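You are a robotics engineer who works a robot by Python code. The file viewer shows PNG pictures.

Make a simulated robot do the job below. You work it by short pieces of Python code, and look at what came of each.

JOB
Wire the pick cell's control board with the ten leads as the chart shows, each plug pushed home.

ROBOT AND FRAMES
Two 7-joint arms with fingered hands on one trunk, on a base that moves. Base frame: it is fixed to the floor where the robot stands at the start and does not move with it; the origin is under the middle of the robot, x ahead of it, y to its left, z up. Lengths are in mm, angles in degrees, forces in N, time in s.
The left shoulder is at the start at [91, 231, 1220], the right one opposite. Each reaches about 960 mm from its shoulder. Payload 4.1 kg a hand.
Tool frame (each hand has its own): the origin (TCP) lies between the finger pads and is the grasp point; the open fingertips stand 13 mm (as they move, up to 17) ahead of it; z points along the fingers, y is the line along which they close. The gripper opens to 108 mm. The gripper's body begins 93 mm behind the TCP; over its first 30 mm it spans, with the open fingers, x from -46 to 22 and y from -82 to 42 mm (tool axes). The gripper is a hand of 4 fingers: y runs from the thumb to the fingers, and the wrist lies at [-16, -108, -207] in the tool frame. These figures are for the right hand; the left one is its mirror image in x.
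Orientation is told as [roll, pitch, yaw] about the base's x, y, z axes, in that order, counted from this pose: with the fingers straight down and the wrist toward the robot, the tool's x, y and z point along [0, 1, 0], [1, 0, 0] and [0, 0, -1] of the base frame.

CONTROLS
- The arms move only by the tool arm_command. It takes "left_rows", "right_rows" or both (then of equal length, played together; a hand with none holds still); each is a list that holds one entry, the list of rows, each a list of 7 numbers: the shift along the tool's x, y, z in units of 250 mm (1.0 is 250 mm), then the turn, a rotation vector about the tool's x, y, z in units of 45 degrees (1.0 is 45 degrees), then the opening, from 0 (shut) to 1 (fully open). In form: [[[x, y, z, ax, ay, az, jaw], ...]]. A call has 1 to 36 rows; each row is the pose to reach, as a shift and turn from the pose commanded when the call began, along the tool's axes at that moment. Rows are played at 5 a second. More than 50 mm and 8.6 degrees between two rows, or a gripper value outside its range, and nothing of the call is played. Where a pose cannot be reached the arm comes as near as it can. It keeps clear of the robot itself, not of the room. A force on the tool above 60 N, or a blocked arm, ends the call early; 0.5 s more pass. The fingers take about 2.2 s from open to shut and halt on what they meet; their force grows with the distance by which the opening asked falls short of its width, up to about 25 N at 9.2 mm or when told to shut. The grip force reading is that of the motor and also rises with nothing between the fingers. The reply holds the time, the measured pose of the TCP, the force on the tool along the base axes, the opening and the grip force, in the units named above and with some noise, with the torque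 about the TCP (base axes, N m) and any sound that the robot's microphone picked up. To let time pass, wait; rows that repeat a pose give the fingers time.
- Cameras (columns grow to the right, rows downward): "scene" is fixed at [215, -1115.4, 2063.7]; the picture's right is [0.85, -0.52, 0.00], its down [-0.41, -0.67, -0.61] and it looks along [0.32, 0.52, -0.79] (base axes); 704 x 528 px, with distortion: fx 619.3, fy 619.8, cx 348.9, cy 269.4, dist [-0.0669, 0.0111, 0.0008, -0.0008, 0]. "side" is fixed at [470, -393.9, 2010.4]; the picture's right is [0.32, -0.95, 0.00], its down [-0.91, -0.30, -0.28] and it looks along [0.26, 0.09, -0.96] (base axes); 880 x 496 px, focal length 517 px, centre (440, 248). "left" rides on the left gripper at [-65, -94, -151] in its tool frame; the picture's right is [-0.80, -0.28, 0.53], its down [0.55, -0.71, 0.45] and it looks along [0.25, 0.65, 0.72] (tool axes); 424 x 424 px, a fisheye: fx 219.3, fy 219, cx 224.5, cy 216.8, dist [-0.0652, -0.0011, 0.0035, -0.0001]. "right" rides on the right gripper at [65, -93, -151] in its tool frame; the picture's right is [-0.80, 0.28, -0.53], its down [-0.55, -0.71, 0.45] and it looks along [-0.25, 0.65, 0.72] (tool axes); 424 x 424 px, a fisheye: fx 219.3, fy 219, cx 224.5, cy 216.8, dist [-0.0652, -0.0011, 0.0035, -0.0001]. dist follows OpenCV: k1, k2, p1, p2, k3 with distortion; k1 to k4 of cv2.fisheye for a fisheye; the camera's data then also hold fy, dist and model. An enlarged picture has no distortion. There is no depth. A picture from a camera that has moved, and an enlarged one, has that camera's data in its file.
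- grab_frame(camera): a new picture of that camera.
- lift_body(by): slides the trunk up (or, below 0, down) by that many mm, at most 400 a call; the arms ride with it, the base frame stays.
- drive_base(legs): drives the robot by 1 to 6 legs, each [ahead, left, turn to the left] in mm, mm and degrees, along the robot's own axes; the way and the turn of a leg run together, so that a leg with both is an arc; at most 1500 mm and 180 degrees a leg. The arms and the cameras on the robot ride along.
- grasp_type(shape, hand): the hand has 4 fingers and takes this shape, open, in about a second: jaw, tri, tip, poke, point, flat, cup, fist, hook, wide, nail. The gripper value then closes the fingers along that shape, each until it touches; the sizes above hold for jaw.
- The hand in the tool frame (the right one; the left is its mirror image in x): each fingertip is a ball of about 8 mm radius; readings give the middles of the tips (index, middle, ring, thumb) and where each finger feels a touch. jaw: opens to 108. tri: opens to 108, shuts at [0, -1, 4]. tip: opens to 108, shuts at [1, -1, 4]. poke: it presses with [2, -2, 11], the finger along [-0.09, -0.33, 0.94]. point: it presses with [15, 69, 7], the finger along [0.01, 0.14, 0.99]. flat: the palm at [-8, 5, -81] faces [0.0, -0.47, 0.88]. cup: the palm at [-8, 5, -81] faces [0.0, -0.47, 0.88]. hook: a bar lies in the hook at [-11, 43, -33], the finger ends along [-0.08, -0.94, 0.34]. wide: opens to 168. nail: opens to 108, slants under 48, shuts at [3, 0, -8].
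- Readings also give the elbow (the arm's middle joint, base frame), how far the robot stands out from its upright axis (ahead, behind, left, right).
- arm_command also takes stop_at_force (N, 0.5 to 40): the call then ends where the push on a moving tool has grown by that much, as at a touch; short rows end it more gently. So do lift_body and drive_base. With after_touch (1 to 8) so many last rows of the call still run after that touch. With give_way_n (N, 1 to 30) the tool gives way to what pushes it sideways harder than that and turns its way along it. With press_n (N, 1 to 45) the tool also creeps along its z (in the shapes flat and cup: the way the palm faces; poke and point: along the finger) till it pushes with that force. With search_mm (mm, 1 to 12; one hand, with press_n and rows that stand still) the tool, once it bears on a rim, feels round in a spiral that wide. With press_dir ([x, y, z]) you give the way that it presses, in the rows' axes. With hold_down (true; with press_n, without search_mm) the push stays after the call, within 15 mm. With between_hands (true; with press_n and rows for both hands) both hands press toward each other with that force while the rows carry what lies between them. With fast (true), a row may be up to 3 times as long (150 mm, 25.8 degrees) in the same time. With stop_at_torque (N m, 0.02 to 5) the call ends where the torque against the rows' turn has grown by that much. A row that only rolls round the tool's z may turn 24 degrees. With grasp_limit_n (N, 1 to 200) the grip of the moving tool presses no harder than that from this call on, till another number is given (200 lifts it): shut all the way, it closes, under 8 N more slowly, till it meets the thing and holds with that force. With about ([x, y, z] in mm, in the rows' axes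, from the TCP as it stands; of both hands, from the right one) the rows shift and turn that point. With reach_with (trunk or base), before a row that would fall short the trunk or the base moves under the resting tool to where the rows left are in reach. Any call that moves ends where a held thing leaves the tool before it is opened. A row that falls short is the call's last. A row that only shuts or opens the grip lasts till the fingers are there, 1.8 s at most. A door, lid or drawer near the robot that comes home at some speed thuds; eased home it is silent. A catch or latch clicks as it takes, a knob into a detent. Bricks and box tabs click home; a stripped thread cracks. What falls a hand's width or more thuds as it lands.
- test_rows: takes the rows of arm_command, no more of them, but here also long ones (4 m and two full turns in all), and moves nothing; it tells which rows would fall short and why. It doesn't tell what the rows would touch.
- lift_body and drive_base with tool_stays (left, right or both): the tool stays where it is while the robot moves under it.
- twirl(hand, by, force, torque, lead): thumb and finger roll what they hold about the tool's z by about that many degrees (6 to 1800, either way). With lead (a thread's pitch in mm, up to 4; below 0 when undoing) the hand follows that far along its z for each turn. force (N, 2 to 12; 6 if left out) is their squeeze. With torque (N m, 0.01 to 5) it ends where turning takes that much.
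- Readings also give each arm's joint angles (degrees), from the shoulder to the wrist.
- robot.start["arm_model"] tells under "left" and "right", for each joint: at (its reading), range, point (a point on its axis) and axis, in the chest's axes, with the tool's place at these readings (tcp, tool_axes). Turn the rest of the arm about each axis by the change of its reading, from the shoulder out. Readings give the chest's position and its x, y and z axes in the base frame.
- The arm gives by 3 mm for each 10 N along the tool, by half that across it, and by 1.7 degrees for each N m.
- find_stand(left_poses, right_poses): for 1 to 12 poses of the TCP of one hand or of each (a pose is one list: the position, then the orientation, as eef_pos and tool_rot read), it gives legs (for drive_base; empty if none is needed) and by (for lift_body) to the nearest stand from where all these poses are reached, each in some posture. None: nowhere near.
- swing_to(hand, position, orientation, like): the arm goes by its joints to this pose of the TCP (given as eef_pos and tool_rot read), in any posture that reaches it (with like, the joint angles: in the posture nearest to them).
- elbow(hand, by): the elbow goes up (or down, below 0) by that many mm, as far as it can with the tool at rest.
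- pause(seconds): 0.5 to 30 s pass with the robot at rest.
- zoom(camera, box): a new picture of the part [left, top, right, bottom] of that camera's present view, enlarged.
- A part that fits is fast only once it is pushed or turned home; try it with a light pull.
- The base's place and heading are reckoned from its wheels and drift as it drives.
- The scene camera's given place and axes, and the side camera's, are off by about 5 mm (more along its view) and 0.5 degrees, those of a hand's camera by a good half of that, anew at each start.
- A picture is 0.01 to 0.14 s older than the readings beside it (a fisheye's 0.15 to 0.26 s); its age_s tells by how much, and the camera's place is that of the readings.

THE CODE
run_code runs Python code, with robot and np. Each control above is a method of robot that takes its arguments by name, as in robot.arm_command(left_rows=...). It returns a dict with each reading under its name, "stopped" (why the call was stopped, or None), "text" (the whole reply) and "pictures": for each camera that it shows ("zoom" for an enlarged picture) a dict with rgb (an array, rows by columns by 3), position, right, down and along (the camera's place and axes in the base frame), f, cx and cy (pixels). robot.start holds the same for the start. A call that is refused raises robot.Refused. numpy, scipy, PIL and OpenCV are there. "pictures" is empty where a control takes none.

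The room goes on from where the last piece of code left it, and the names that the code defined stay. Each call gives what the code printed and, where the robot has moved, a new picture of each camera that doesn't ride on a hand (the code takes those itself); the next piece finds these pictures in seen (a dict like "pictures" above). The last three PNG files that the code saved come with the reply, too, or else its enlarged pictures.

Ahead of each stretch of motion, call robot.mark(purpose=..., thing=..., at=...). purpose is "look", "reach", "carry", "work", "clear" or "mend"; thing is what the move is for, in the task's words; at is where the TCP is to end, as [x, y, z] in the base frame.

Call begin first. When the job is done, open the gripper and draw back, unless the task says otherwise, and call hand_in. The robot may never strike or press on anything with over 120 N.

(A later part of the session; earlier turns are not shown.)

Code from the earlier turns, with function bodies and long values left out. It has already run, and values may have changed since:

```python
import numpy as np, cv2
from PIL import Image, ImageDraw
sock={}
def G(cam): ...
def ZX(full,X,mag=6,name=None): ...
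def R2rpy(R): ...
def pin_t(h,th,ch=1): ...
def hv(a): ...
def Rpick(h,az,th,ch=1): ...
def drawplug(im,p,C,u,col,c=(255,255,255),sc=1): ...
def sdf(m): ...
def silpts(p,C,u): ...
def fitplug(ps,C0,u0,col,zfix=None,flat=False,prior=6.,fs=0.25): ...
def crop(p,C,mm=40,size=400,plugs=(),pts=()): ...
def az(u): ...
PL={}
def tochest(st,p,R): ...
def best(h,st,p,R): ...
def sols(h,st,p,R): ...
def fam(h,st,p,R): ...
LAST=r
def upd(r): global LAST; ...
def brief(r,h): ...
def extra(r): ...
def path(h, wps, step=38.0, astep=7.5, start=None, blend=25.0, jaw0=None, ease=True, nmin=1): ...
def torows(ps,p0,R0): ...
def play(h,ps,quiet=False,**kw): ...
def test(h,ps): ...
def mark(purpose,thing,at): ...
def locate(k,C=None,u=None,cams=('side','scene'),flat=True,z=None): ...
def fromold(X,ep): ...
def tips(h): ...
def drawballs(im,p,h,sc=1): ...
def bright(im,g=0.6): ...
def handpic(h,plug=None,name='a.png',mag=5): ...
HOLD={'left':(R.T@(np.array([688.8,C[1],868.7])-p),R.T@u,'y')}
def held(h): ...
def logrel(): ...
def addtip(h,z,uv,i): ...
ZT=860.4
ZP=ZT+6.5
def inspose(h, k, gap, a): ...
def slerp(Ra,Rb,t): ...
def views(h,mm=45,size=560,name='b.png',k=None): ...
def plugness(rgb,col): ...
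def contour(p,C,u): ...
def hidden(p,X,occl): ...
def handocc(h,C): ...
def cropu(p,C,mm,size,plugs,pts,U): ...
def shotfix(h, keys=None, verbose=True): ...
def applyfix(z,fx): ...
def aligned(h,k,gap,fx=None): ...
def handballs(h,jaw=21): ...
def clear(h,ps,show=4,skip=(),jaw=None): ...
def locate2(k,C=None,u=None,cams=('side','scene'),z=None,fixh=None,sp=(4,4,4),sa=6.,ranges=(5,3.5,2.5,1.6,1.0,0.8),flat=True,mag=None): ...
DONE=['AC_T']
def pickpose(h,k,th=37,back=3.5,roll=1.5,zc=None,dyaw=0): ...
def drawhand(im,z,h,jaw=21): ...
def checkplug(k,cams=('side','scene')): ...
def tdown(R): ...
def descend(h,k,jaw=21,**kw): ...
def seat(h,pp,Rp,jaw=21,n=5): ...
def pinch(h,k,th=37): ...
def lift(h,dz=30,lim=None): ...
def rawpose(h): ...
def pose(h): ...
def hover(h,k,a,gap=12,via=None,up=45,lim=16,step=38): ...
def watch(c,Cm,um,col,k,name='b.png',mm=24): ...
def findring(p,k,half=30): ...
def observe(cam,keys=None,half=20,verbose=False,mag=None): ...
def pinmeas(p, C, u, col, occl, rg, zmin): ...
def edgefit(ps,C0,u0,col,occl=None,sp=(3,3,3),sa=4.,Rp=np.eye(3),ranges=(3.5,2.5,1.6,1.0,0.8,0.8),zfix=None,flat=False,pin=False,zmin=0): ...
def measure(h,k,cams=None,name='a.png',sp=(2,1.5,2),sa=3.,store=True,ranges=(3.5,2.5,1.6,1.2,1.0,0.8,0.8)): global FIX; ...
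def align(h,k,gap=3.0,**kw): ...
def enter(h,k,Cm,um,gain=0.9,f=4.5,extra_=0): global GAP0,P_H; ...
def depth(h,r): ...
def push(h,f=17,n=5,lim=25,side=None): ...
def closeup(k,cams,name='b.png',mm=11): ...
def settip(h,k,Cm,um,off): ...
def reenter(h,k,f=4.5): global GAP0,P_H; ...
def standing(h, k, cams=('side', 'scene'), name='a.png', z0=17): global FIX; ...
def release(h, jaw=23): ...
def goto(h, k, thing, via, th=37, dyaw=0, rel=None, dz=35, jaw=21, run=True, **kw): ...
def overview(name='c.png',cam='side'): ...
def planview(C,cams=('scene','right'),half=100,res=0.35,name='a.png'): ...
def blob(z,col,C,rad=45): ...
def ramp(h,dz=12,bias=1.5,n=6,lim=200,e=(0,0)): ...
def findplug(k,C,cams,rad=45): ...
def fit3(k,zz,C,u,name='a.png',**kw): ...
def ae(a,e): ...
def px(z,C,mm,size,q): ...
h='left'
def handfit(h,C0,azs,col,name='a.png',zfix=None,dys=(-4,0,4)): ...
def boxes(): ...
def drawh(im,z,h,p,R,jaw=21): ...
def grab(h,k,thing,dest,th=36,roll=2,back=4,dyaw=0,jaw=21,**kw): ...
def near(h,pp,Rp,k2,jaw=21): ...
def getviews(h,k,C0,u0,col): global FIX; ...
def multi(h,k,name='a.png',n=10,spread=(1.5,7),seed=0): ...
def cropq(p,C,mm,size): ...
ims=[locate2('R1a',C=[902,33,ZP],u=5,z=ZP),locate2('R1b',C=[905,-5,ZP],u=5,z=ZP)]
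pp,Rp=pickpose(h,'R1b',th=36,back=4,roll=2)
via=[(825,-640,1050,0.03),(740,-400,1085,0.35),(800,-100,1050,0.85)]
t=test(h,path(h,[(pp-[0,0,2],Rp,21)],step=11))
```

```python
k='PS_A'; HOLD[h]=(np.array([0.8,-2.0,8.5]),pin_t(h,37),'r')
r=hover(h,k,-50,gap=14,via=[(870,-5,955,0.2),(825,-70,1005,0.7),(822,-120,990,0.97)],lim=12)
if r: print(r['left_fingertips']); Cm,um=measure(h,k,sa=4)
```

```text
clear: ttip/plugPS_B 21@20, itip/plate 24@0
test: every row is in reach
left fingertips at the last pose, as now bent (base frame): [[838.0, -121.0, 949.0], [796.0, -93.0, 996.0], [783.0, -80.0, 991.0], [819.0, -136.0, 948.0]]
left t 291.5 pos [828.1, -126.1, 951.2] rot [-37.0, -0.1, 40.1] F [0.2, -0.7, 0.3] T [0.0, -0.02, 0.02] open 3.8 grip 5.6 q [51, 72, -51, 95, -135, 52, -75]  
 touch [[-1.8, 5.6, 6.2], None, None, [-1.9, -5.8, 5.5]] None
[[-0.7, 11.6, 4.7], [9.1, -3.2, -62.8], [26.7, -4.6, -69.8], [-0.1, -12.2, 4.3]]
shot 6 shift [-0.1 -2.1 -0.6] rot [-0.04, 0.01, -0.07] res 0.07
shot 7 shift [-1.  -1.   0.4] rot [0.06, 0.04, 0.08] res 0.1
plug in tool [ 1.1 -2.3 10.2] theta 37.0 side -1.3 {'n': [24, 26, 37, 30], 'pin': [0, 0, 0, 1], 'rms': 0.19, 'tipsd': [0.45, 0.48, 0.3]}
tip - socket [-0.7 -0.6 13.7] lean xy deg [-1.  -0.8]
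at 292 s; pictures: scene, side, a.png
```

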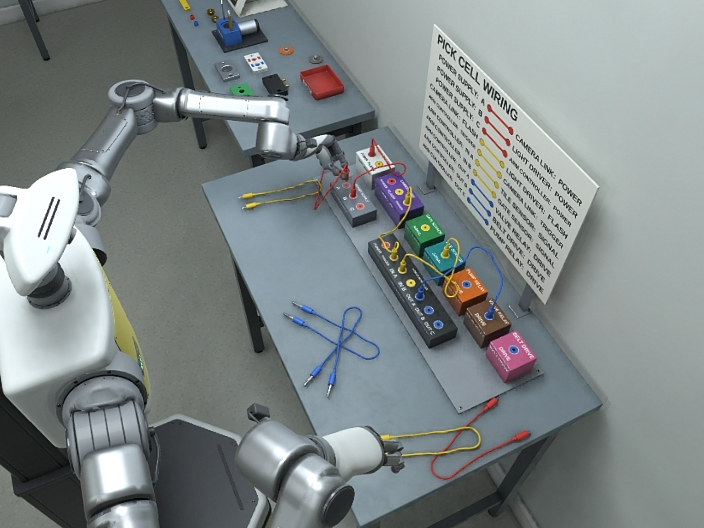

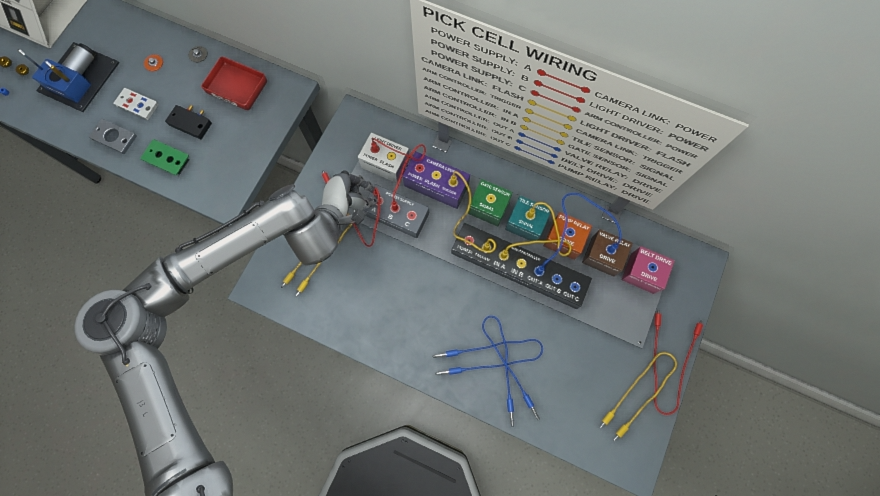

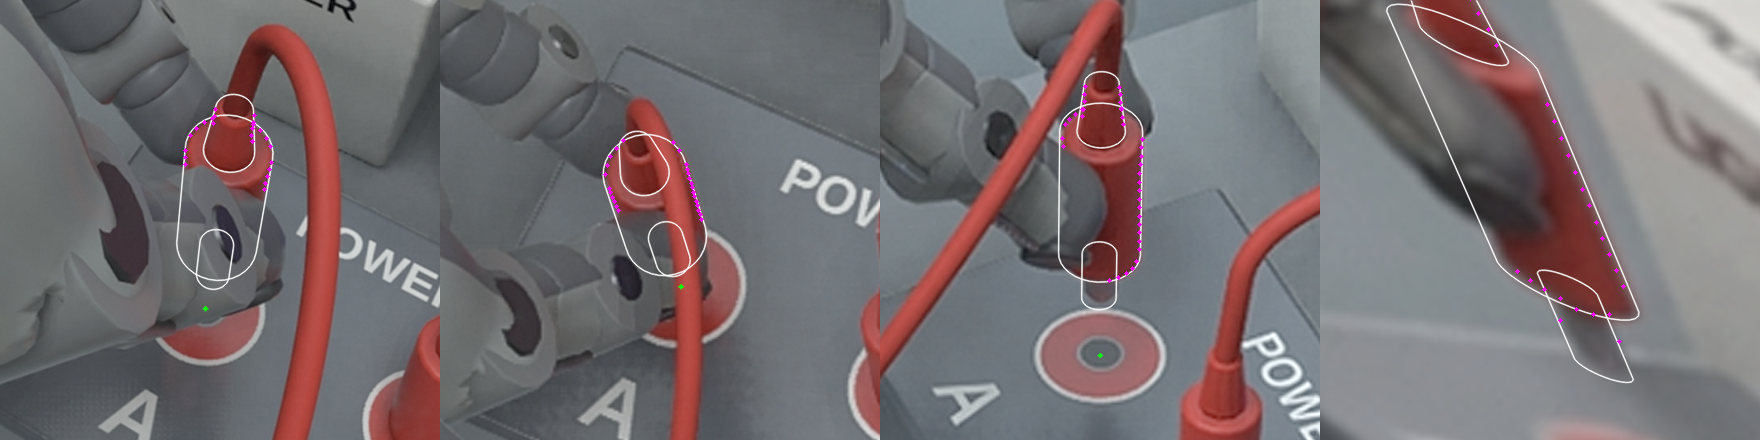

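```python
Cm,um=align(h,k); closeup(k,('scene','right')); print(LAST['left_elbow'])
```

```text
left t 292.8 pos [828.2, -125.0, 940.2] rot [-36.8, -1.3, 40.2] F [0.1, -0.2, 0.3] T [0.03, 0.0, -0.03] open 3.9 grip 5.3 q [50, 71, -51, 95, -138, 52, -73]  
shot 6 shift [-0.9 -1.6 -0. ] rot [-0.02, -0.03, -0.08] res 0.04
shot 7 shift [-0.8 -1.   0.4] rot [0.05, 0.04, 0.08] res 0.09
plug in tool [ 0.5 -2.6  9.9] theta 36.4 side 0.6 {'n': [26, 28, 29, 28], 'pin': [0, 0, 0, 1], 'rms': 0.2, 'tipsd': [0.41, 0.41, 0.3]}
tip - socket [1.7 0.6 2.7] lean xy deg [1.8 0.9]
[408.2, 126.8, 1159.9]
at 293 s; pictures: scene, side, a.png, b.png
```

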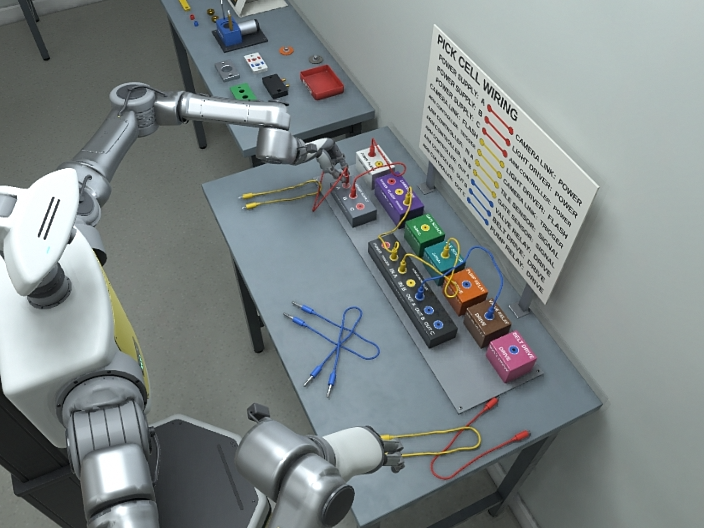

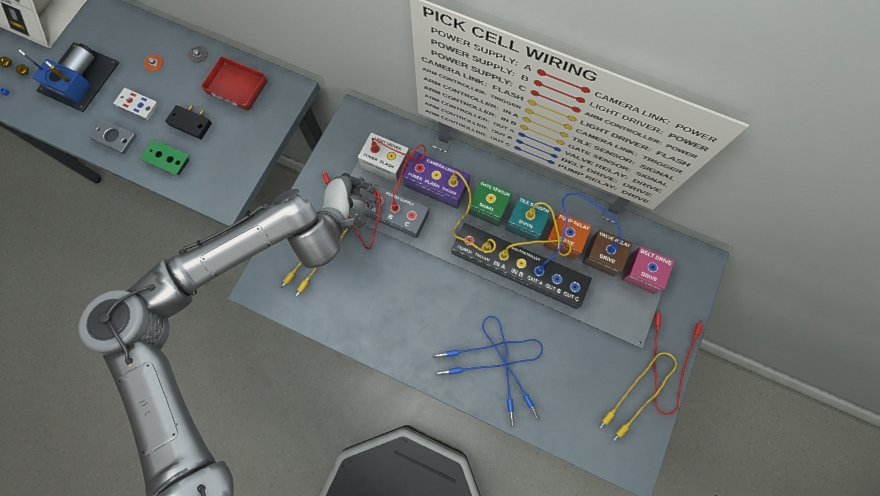

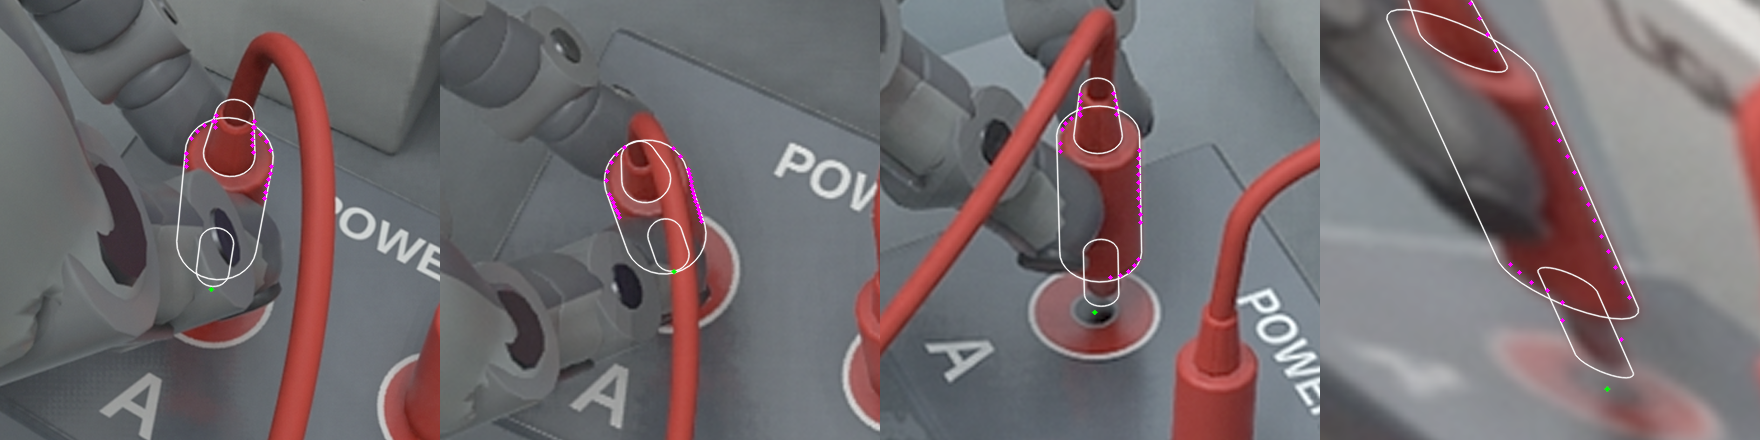

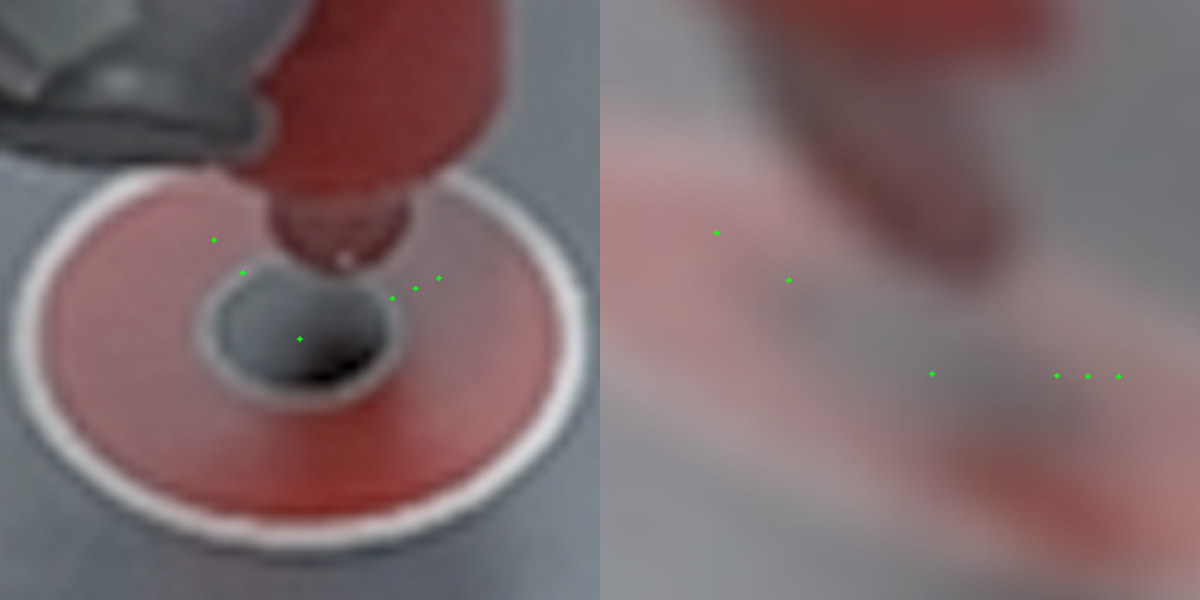

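```python
mark('work','red plug into POWER SUPPLY A',pose(h)[0]-[0,0,12.5])
r=enter(h,k,Cm,um,gain=0.8); dp=depth(h,r); C,d=standing(h,k,z0=22.5-max(dp,0))
```

```text
left t 295.2 pos [827.0, -124.7, 933.6] rot [-36.8, -1.3, 40.2] F [0.8, -0.1, 0.7] T [0.0, 0.01, 0.0] open 5.8 grip 12.3 q [50, 71, -51, 96, -139, 52, -72] STOP stopped in row 9 (left hand): the force on the tool changed by as much as was asked; the commanded pose now lies on the row's line, as far along as the tool got
 depth by arm 4.2 shift [-1.9 -0.9] touch [[-1.8, 5.6, 5.2], None, None, [-2.0, -5.9, 5.0]] heard None mean None
 depth by arm 4.2 shift [-1.9 -0.9] touch [[-1.8, 5.6, 5.2], None, None, [-2.0, -5.9, 5.0]] heard None mean None
gap under shoulder 6.0 off [-0.9 -0.3] | plug from pinch: forward 2.4 side -1.5 up -6.0 [26, 25, 38]
at 295 s; pictures: scene, side, a.png
```

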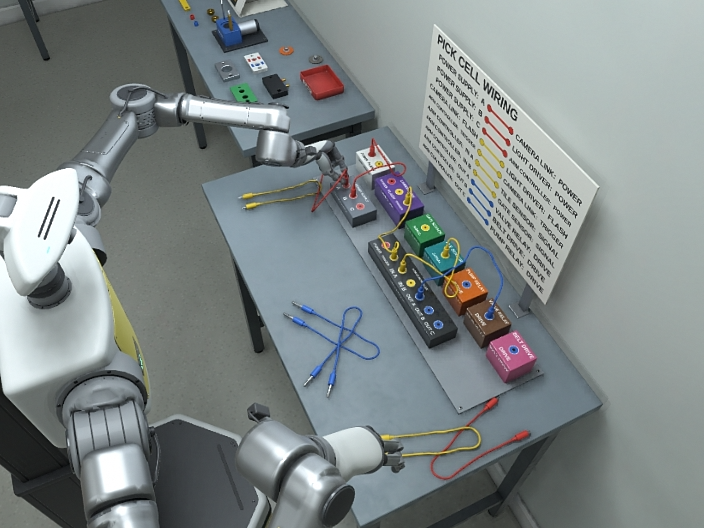

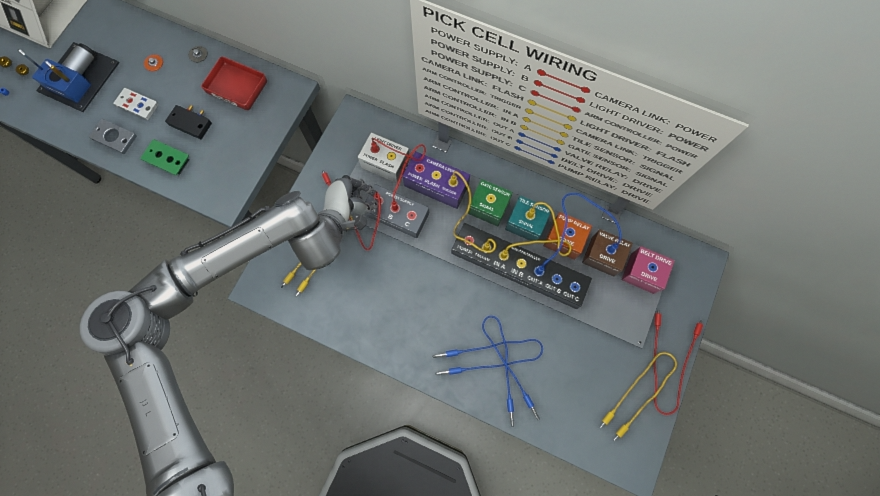

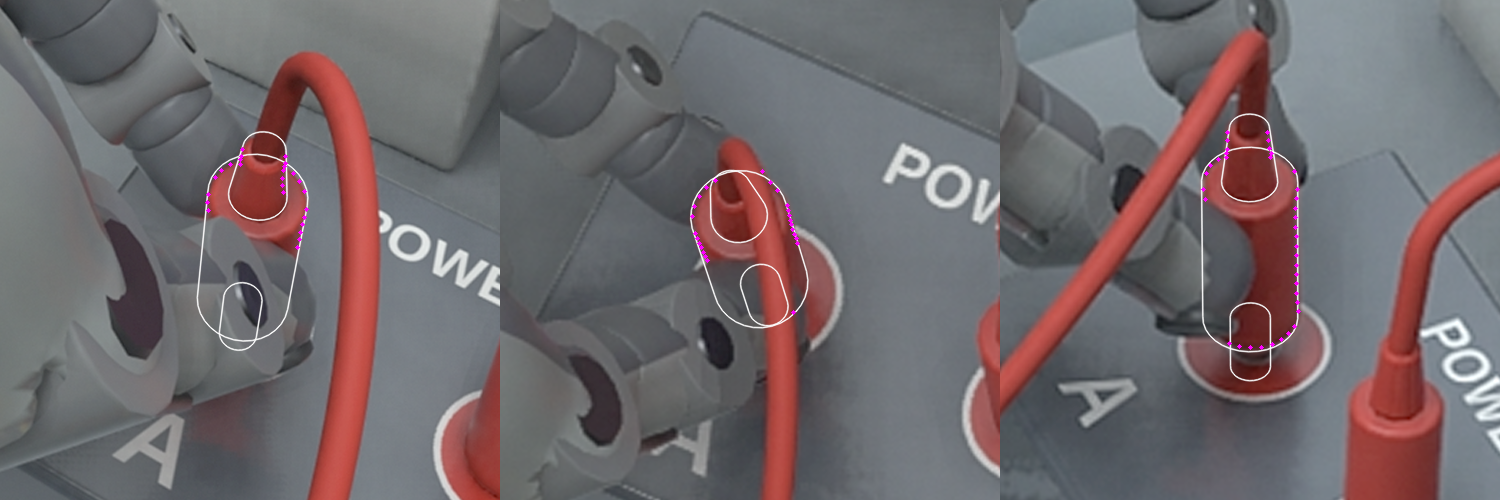

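```python
r=ramp(h,14,1.2,8,e=(0.5,0.3)); C,d=standing(h,k,z0=13.5); print(r['left_fingertips'])
```

```text
left t 297.5 pos [826.5, -126.3, 927.0] rot [-37.1, -1.6, 40.2] F [-1.9, 3.2, 12.5] T [-0.06, -0.03, 0.01] open 5.3 grip 24.9 q [49, 70, -51, 95, -140, 51, -72]  
 depth by arm 10.1 shift [-1.5 -1.3] touch [[-2.6, 5.4, 5.0], None, None, [-3.7, -4.7, 4.6]] heard snap mean None
gap under shoulder 0.1 off [ 0.5 -1.3] | plug from pinch: forward 3.0 side -2.0 up -4.9 [25, 25, 30]
[[-1.5, 10.4, 3.9], [8.8, -3.1, -63.9], [26.6, -4.3, -70.3], [-2.2, -10.1, 3.2]]
at 297 s; pictures: scene, side, a.png
```

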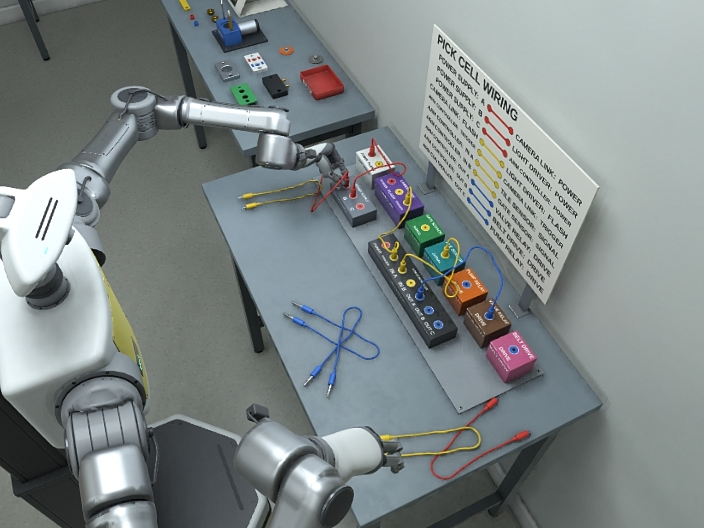

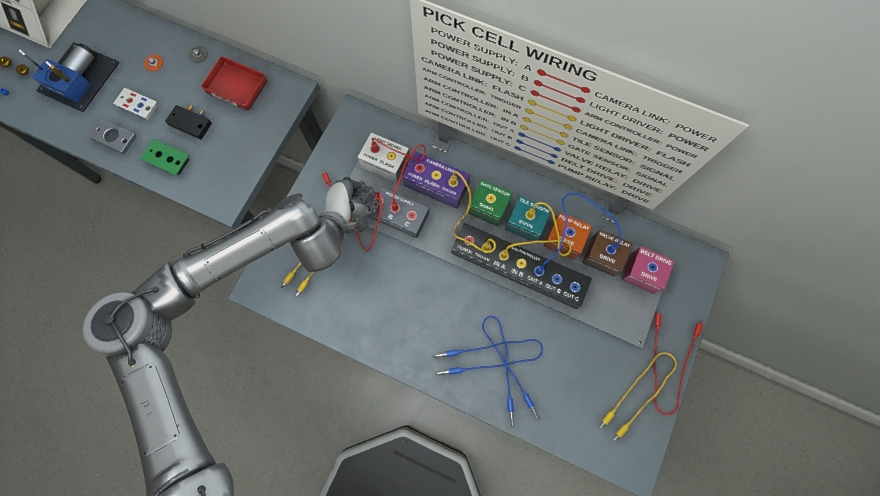

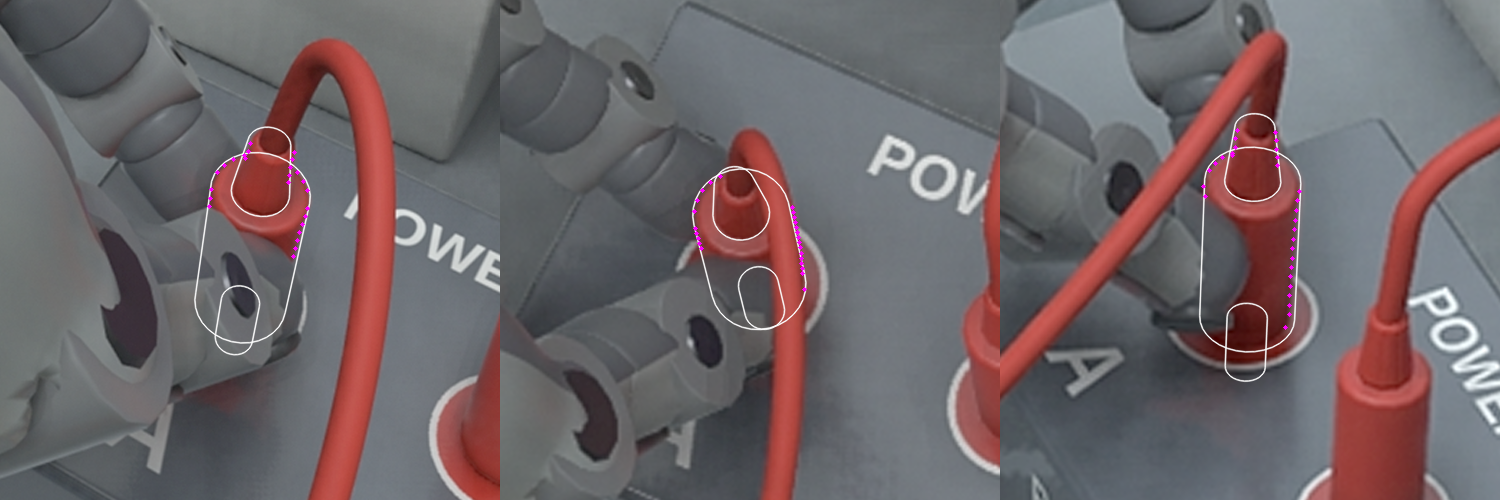

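```python
DONE.append('PS_A')
planview([760,-20,ZP],('side','scene'),half=190,res=0.45,name='b.png')
```

```text
at 297 s; pictures: b.png
```

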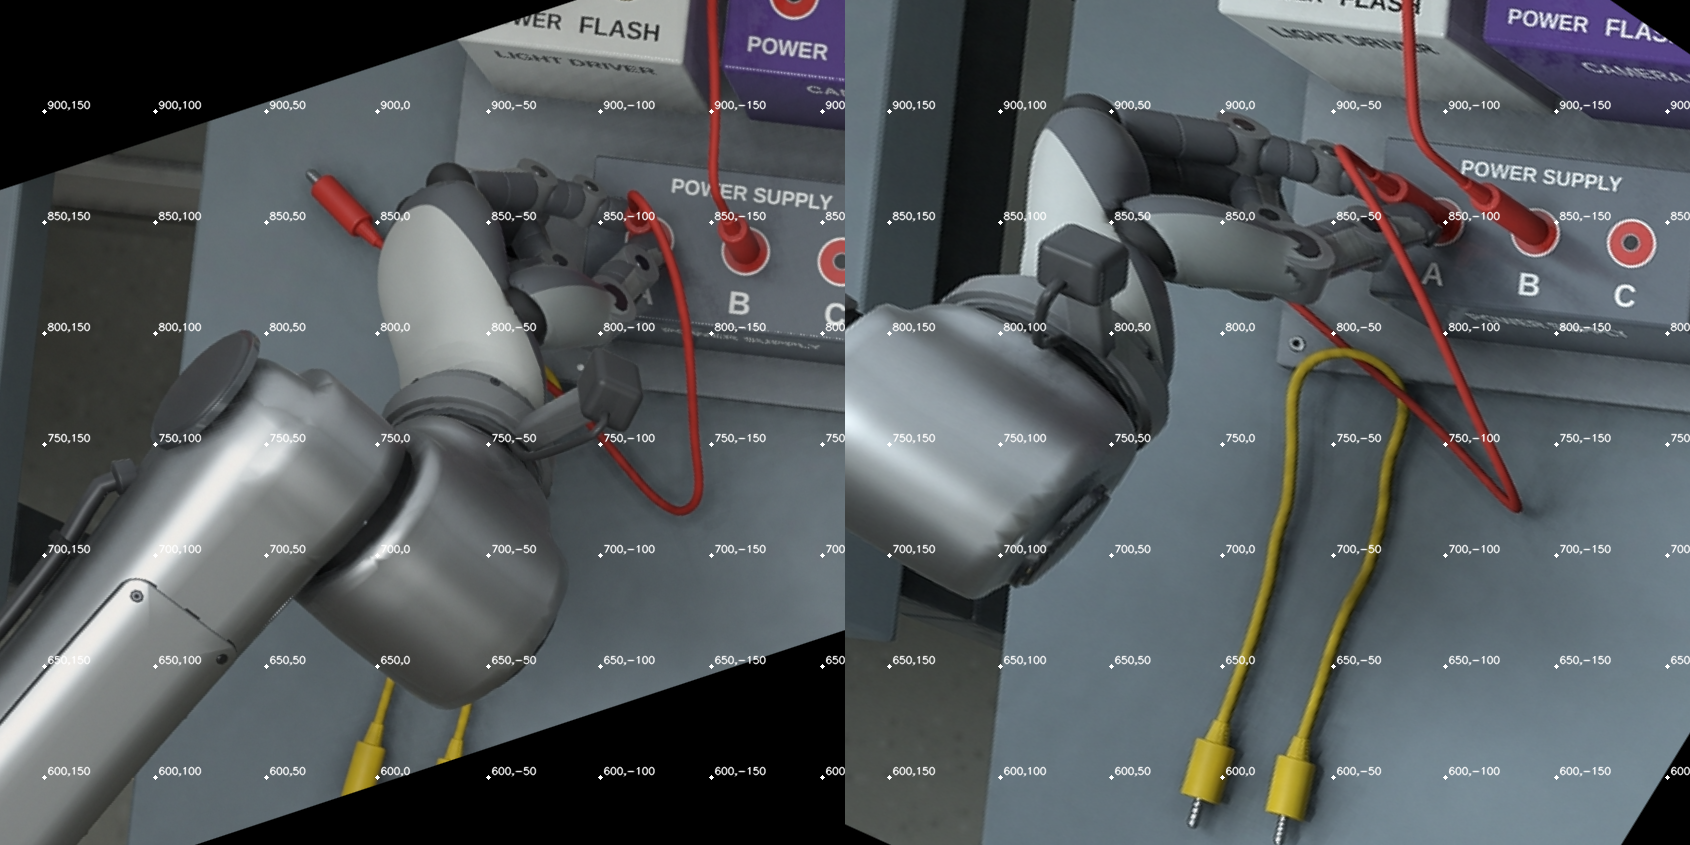

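```python
ims=[locate2('Y1a',C=[603,7,ZP],u=170,z=ZP),locate2('Y1b',C=[596,-30,ZP],u=172,z=ZP)]
Image.fromarray(np.vstack(ims)).save('a.png')
pp,Rp=pickpose(h,'Y1a',th=38,back=4,roll=2); print(pp,R2rpy(Rp)); near(h,pp,Rp,'Y1b')
via=[(790,-80,1020,0.1),(660,-10,1020,0.75)]
r=goto(h,'Y1a','yellow lead, first plug',via=via,th=38,roll=2,back=4,rel='red plug in POWER SUPPLY A',run=False)
names,A=handballs(h); print([ (n_,(pp+Rp@a[:3]).round().tolist()) for n_,a in zip(names,A) if n_=='cam'][:2])
```

```text
Y1a [602.8   6.5 867. ] az 163.8 el -0.0 {'n': [53, 55], 'pin': [], 'rms': 0.19, 'tipsd': [0.13, 0.25, 0.13]}
Y1b [595.4 -30.7 867. ] az 167.5 el -0.0 {'n': [54, 55], 'pin': [], 'rms': 0.19, 'tipsd': [0.13, 0.25, 0.13]}
[610.    4.3 871. ] [52.  -2.  73.8]
near Y1b (np.float64(3.2769744592745873), 'thumb')
pick clear: index/table 7@0, thumb/table 12@0
way clear: 
test: every row is in reach
left fingertips at the last pose, as now bent (base frame): [[610.0, 14.0, 860.0], [652.0, -13.0, 909.0], [646.0, -14.0, 928.0], [605.0, -5.0, 860.0]]
[('cam', [736.0, -132.0, 909.0]), ('cam', [736.0, -136.0, 915.0])]
at 297 s; pictures: scene, side, a.png
```

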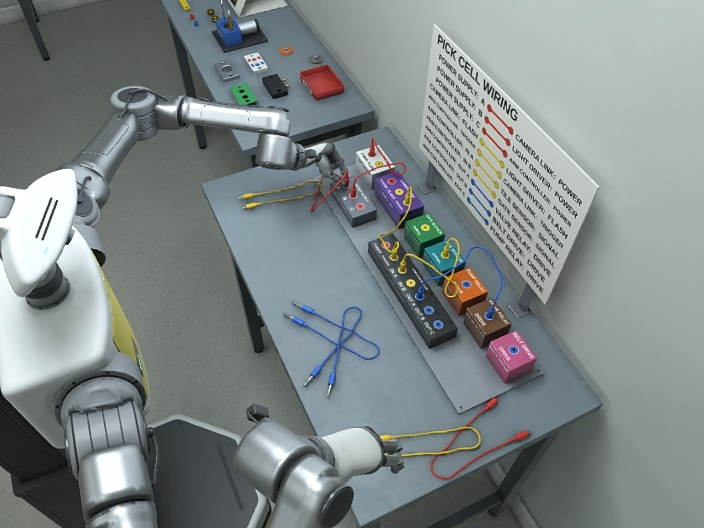

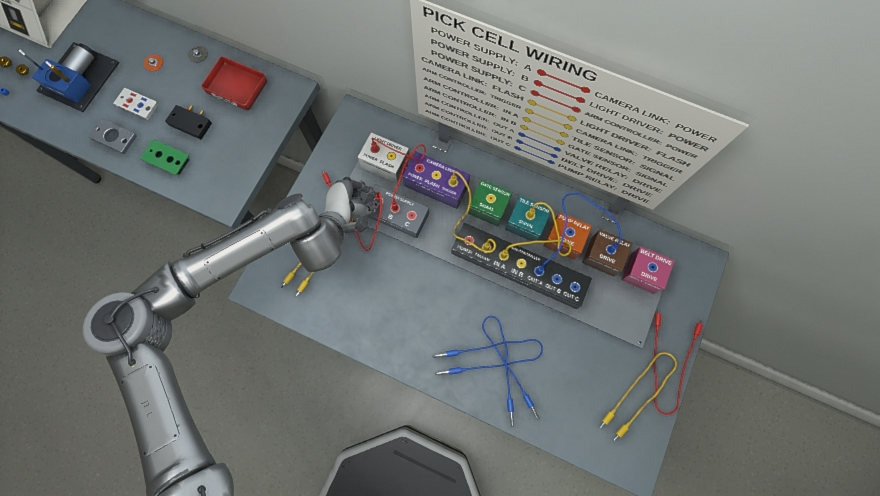

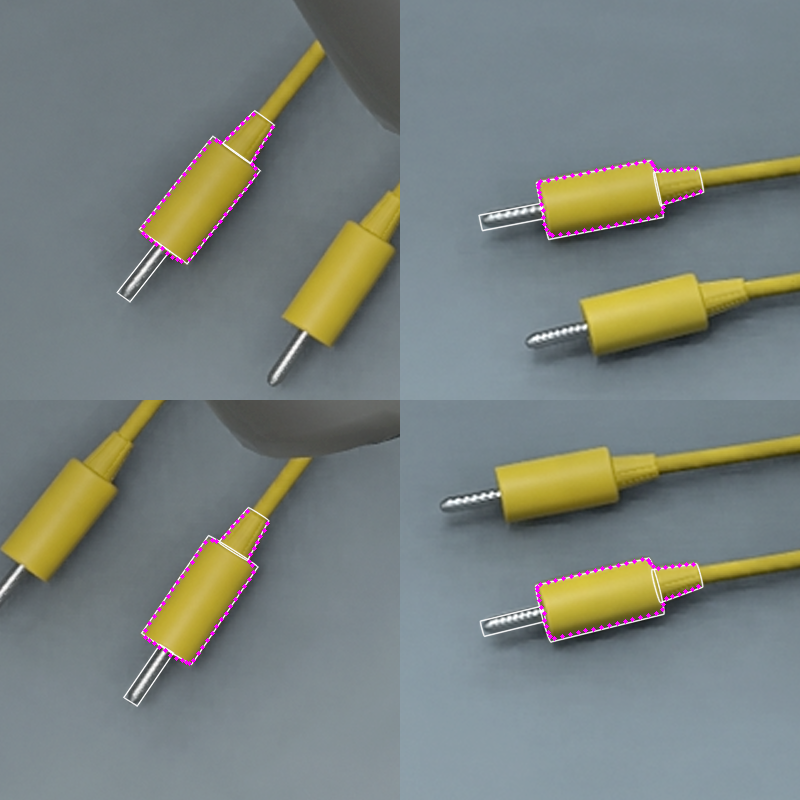

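```python
pp,Rp=pickpose(h,'Y1a',th=40,back=4,roll=2,dyaw=8); near(h,pp,Rp,'Y1b')
r=goto(h,'Y1a','yellow lead, first plug',via=via,th=40,roll=2,back=4,dyaw=8,rel='red plug in POWER SUPPLY A')
handpic(h,(PL['Y1a'][0],PL['Y1a'][1],'y'),'a.png',mag=4)
```

```text
near Y1b (np.float64(4.323145746364187), 'ttip')
pick clear: index/table 8@0, thumb/table 13@0
way clear: 
test: every row is in reach
left fingertips at the last pose, as now bent (base frame): [[609.0, 15.0, 860.0], [652.0, -7.0, 911.0], [646.0, -8.0, 929.0], [607.0, -5.0, 860.0]]
left t 303.4 pos [610.8, 5.1, 905.1] rot [49.9, -2.3, 81.5] F [0.0, -0.2, 0.3] T [-0.03, -0.01, 0.01] open 22.2 grip 0.0 q [87, 56, -118, 69, -89, 110, -86]
at 303 s; pictures: scene, side, a.png
```

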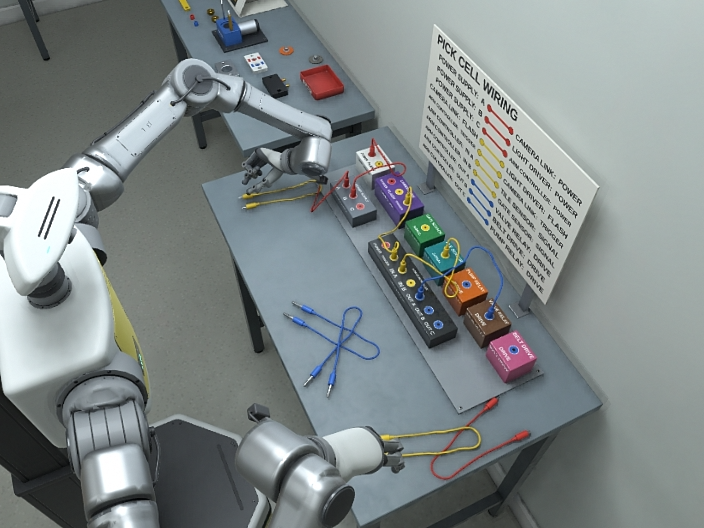

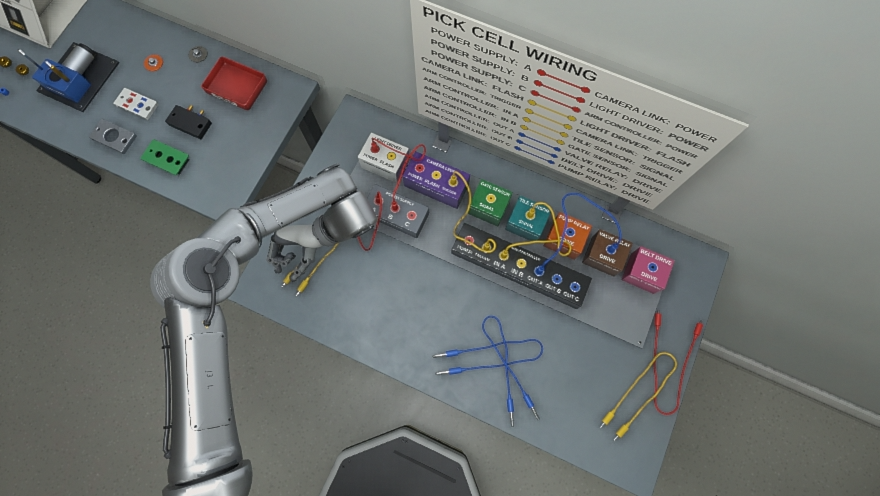

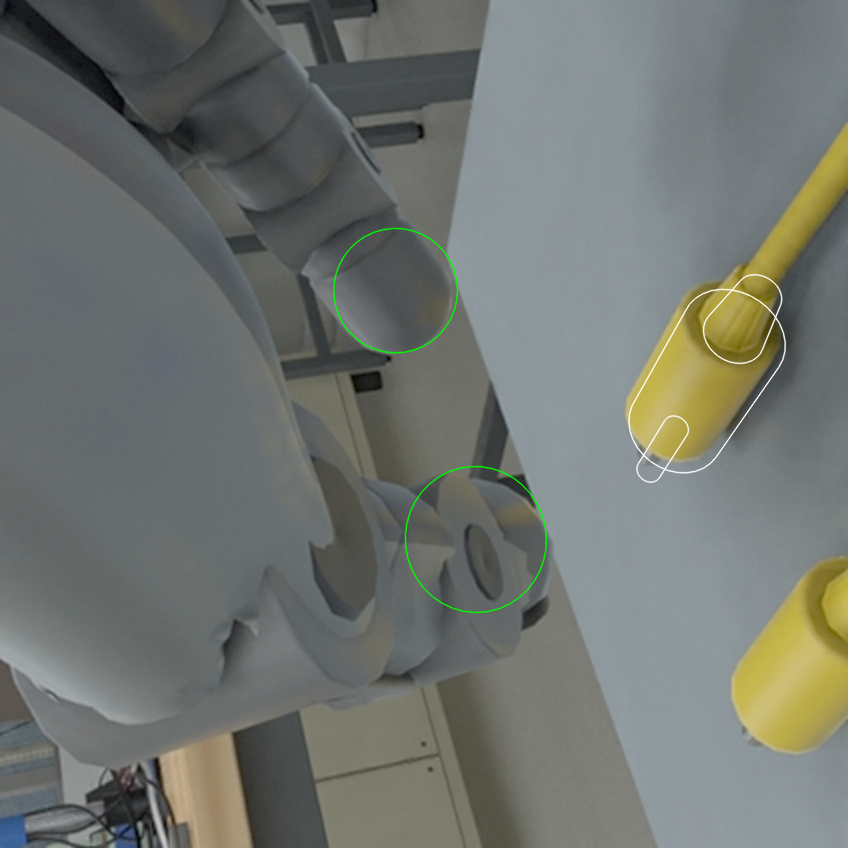

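```python
grab(h,'Y1a','yellow lead, first plug to CAMERA LINK FLASH','CL_F',th=40,dyaw=8)
```

```text
left t 305.3 pos [611.9, 3.9, 873.8] rot [50.3, -1.9, 81.6] F [-0.1, 0.0, -0.2] T [0.01, 0.02, -0.01] open 22.2 grip 0.1 q [84, 54, -118, 66, -89, 108, -86]  
 miss [-0.5 -0.4 -0.2] touch None
left t 306.6 pos [613.3, 2.6, 872.1] rot [50.3, -1.8, 81.5] F [-0.8, 0.6, 2.2] T [-0.04, 0.02, -0.02] open 22.2 grip 0.1 q [83, 54, -118, 65, -89, 107, -87]  
 tips z [ 9.9 10.1] touch [None, None, None, [-3.4, -21.9, 12.9]] mean [0.34, 0.21, 2.86]
tips too high
at 307 s; pictures: scene, side, a.png
```

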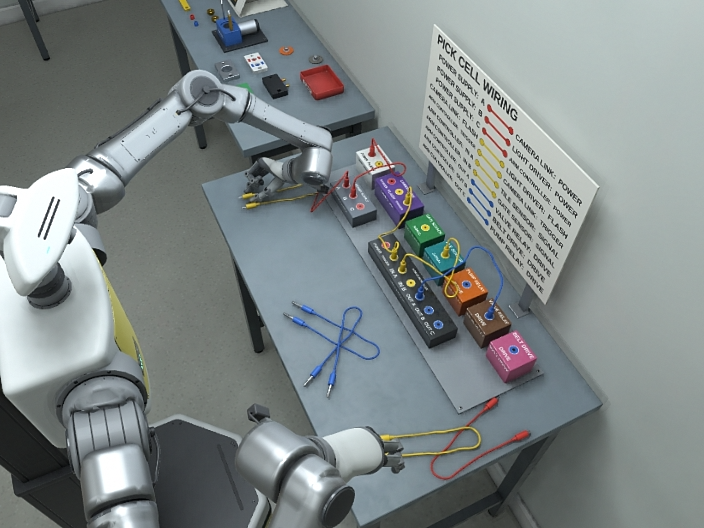

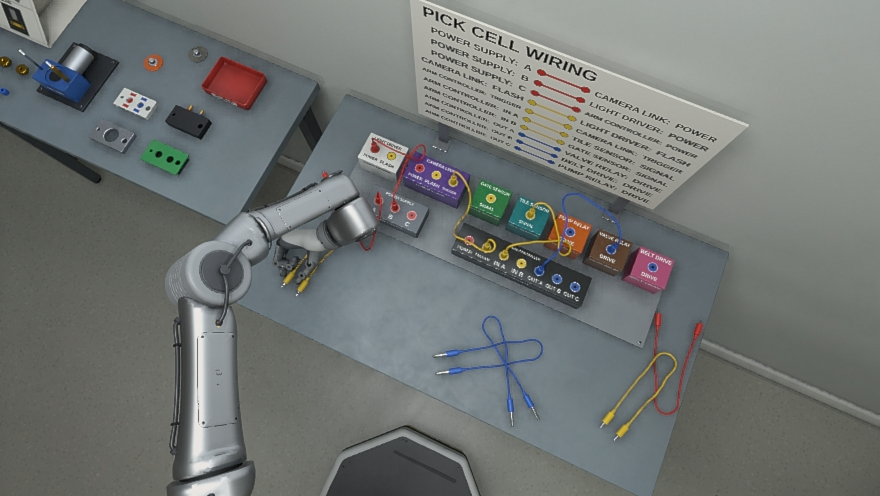

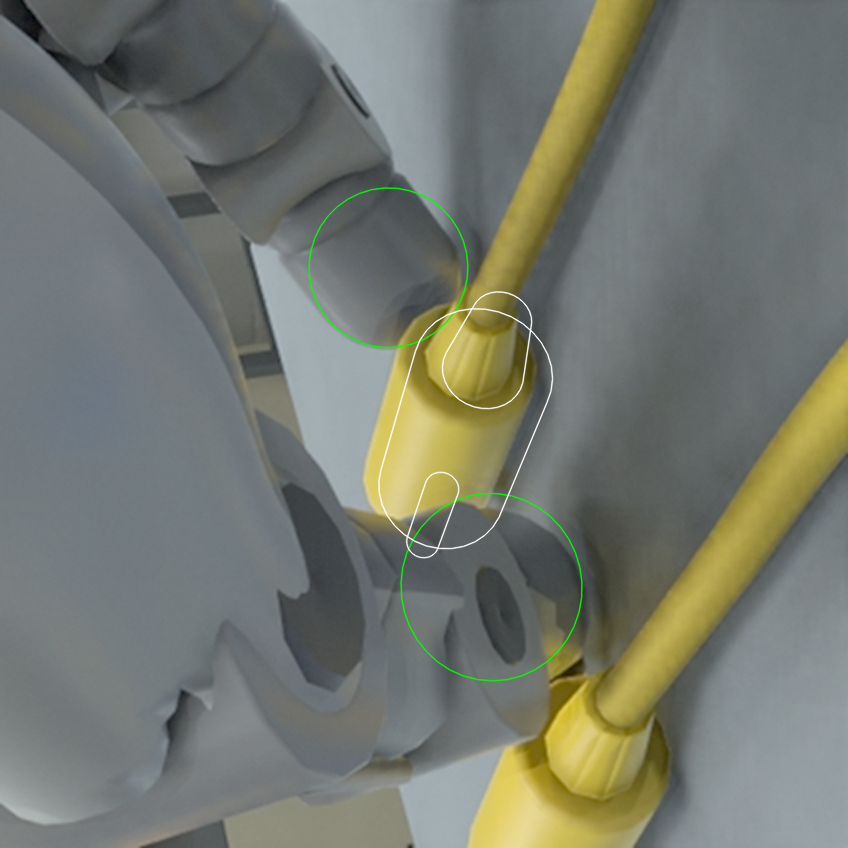

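```python
p,R=pose(h); print(tips(h)[[0,3]]); m=tips(h)[[0,3]].mean(0); C,u=PL['Y1a']; g=C-4*u; e=(g-m)*[1,1,0]; print(e)
e=e*0.9
PL['Y1a']=(C,hv(172))
r=play(h,[(p+e+[0,0,0.3],R,21),(p+e,R,0),(p+e,R,0)],quiet=True,press_n=3,press_dir=tdown(R),grasp_limit_n=6); brief(r,h); print(r['left_touch'],tips(h)[[0,3]]-[0,0,ZT])
HOLD[h]=(np.array([0.8,-2.0,8.5]),pin_t(h,39),'y')
mark('carry','yellow lead, first plug to CAMERA LINK FLASH',sock['CL_F']+[0,0,45]); lift(h,14,lim=12); handpic(h,held(h));
```

```text
[[610.2  22.9 870.3]
 [606.  -13.7 870.5]]
[-1.4  0.8 -0. ]
left t 308.5 pos [610.4, 5.1, 872.1] rot [50.3, -1.8, 81.7] F [-0.9, -0.7, 4.1] T [-0.06, 0.04, -0.02] open 6.6 grip 6.1 q [83, 54, -118, 66, -89, 107, -86]  
[[-1.1, 4.7, 5.3], None, None, [-2.0, -10.8, 7.1]] [[607.7  14.7   9.3]
 [604.8  -9.3  10.1]]
left t 309.7 pos [610.3, 4.1, 885.0] rot [50.3, -1.9, 81.7] F [0.8, -0.2, 1.1] T [-0.03, 0.01, 0.0] open 7.1 grip 5.4 q [85, 55, -118, 67, -89, 108, -86]  
 touch [[-0.7, 4.8, 4.5], None, None, [-1.6, -7.3, 4.0]] tips [[-0.9, 10.6, 5.7], [0.0, -13.3, 3.3]]
at 310 s; pictures: scene, side, a.png
```

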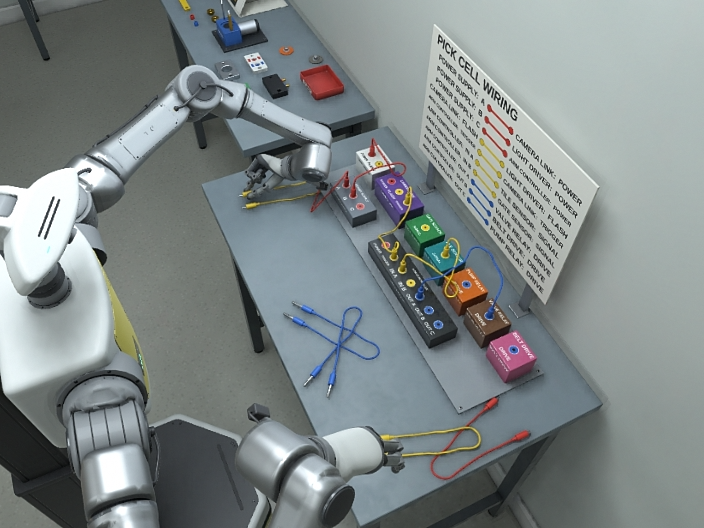

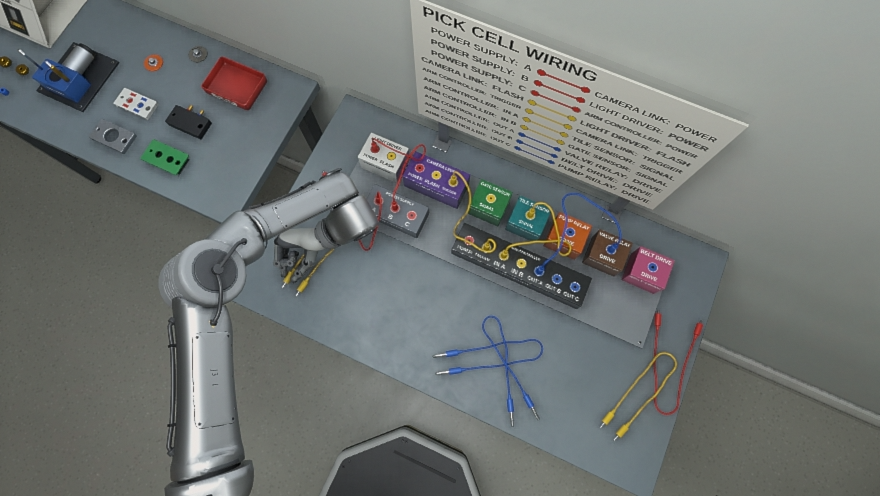

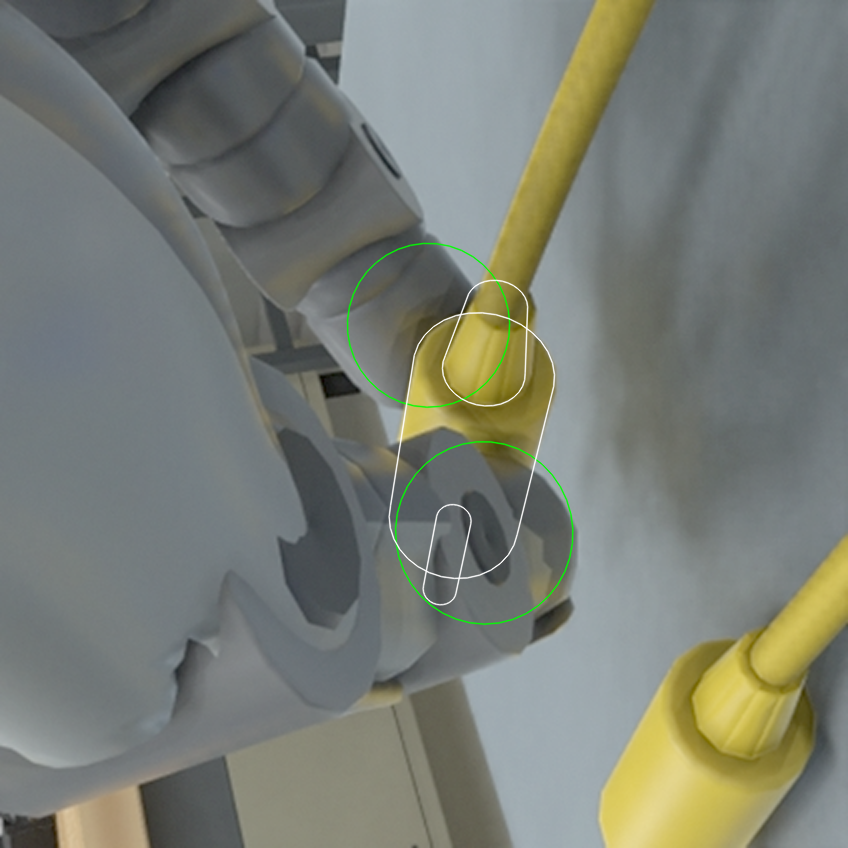

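```python
p,R=pose(h); k='CL_F'
R1_=Rpick(h,140,39); R2_=Rpick(h,110,39); ph,Rh=inspose(h,k,14,-20)
w1=[(np.array([660,0,1010.]),slerp(R,R1_,0.3),0),(np.array([760,-45,1150.]),slerp(R,R1_,0.8),0),(np.array([775,-55,1270.]),R1_,0)]
w2=[(np.array([760,-70,1335.]),R1_,0),(np.array([680,-170,1335.]),R2_,0),(np.array([680,-200,1230.]),R2_,0),(np.array([700,-290,1130.]),R2_,0),(np.array([830,-290,1070.]),slerp(R2_,Rh,.6),0),(ph,Rh,0)]
ps=path(h,w1); print(len(ps)); t=test(h,path(h,w1+w2))
if 'every row' in t['text']:
    r=play(h,ps+[ps[-1]]*2,quiet=True); brief(r,h); print(r['left_touch'])
    ims=[bright(crop(ZX(G(c),[780,-50,900],4),np.array([780,-50,900.]),140,700),0.8) for c in('side','scene')]; Image.fromarray(np.hstack(ims)).save('a.png')
```

```text
13
test: every row is in reach
left fingertips at the last pose, as now bent (base frame): [[926.0, -227.0, 975.0], [875.0, -222.0, 1020.0], [856.0, -218.0, 1015.0], [917.0, -248.0, 976.0]]
left t 313.4 pos [772.9, -53.9, 1271.7] rot [50.9, 0.1, 49.9] F [0.6, 0.1, -0.6] T [0.04, -0.01, -0.02] open 5.5 grip 5.4 q [119, 44, -121, 41, -103, 113, -146]  
[[-1.0, 4.7, 4.8], None, None, [0.2, -8.0, 4.5]]
at 314 s; pictures: scene, side, a.png
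```

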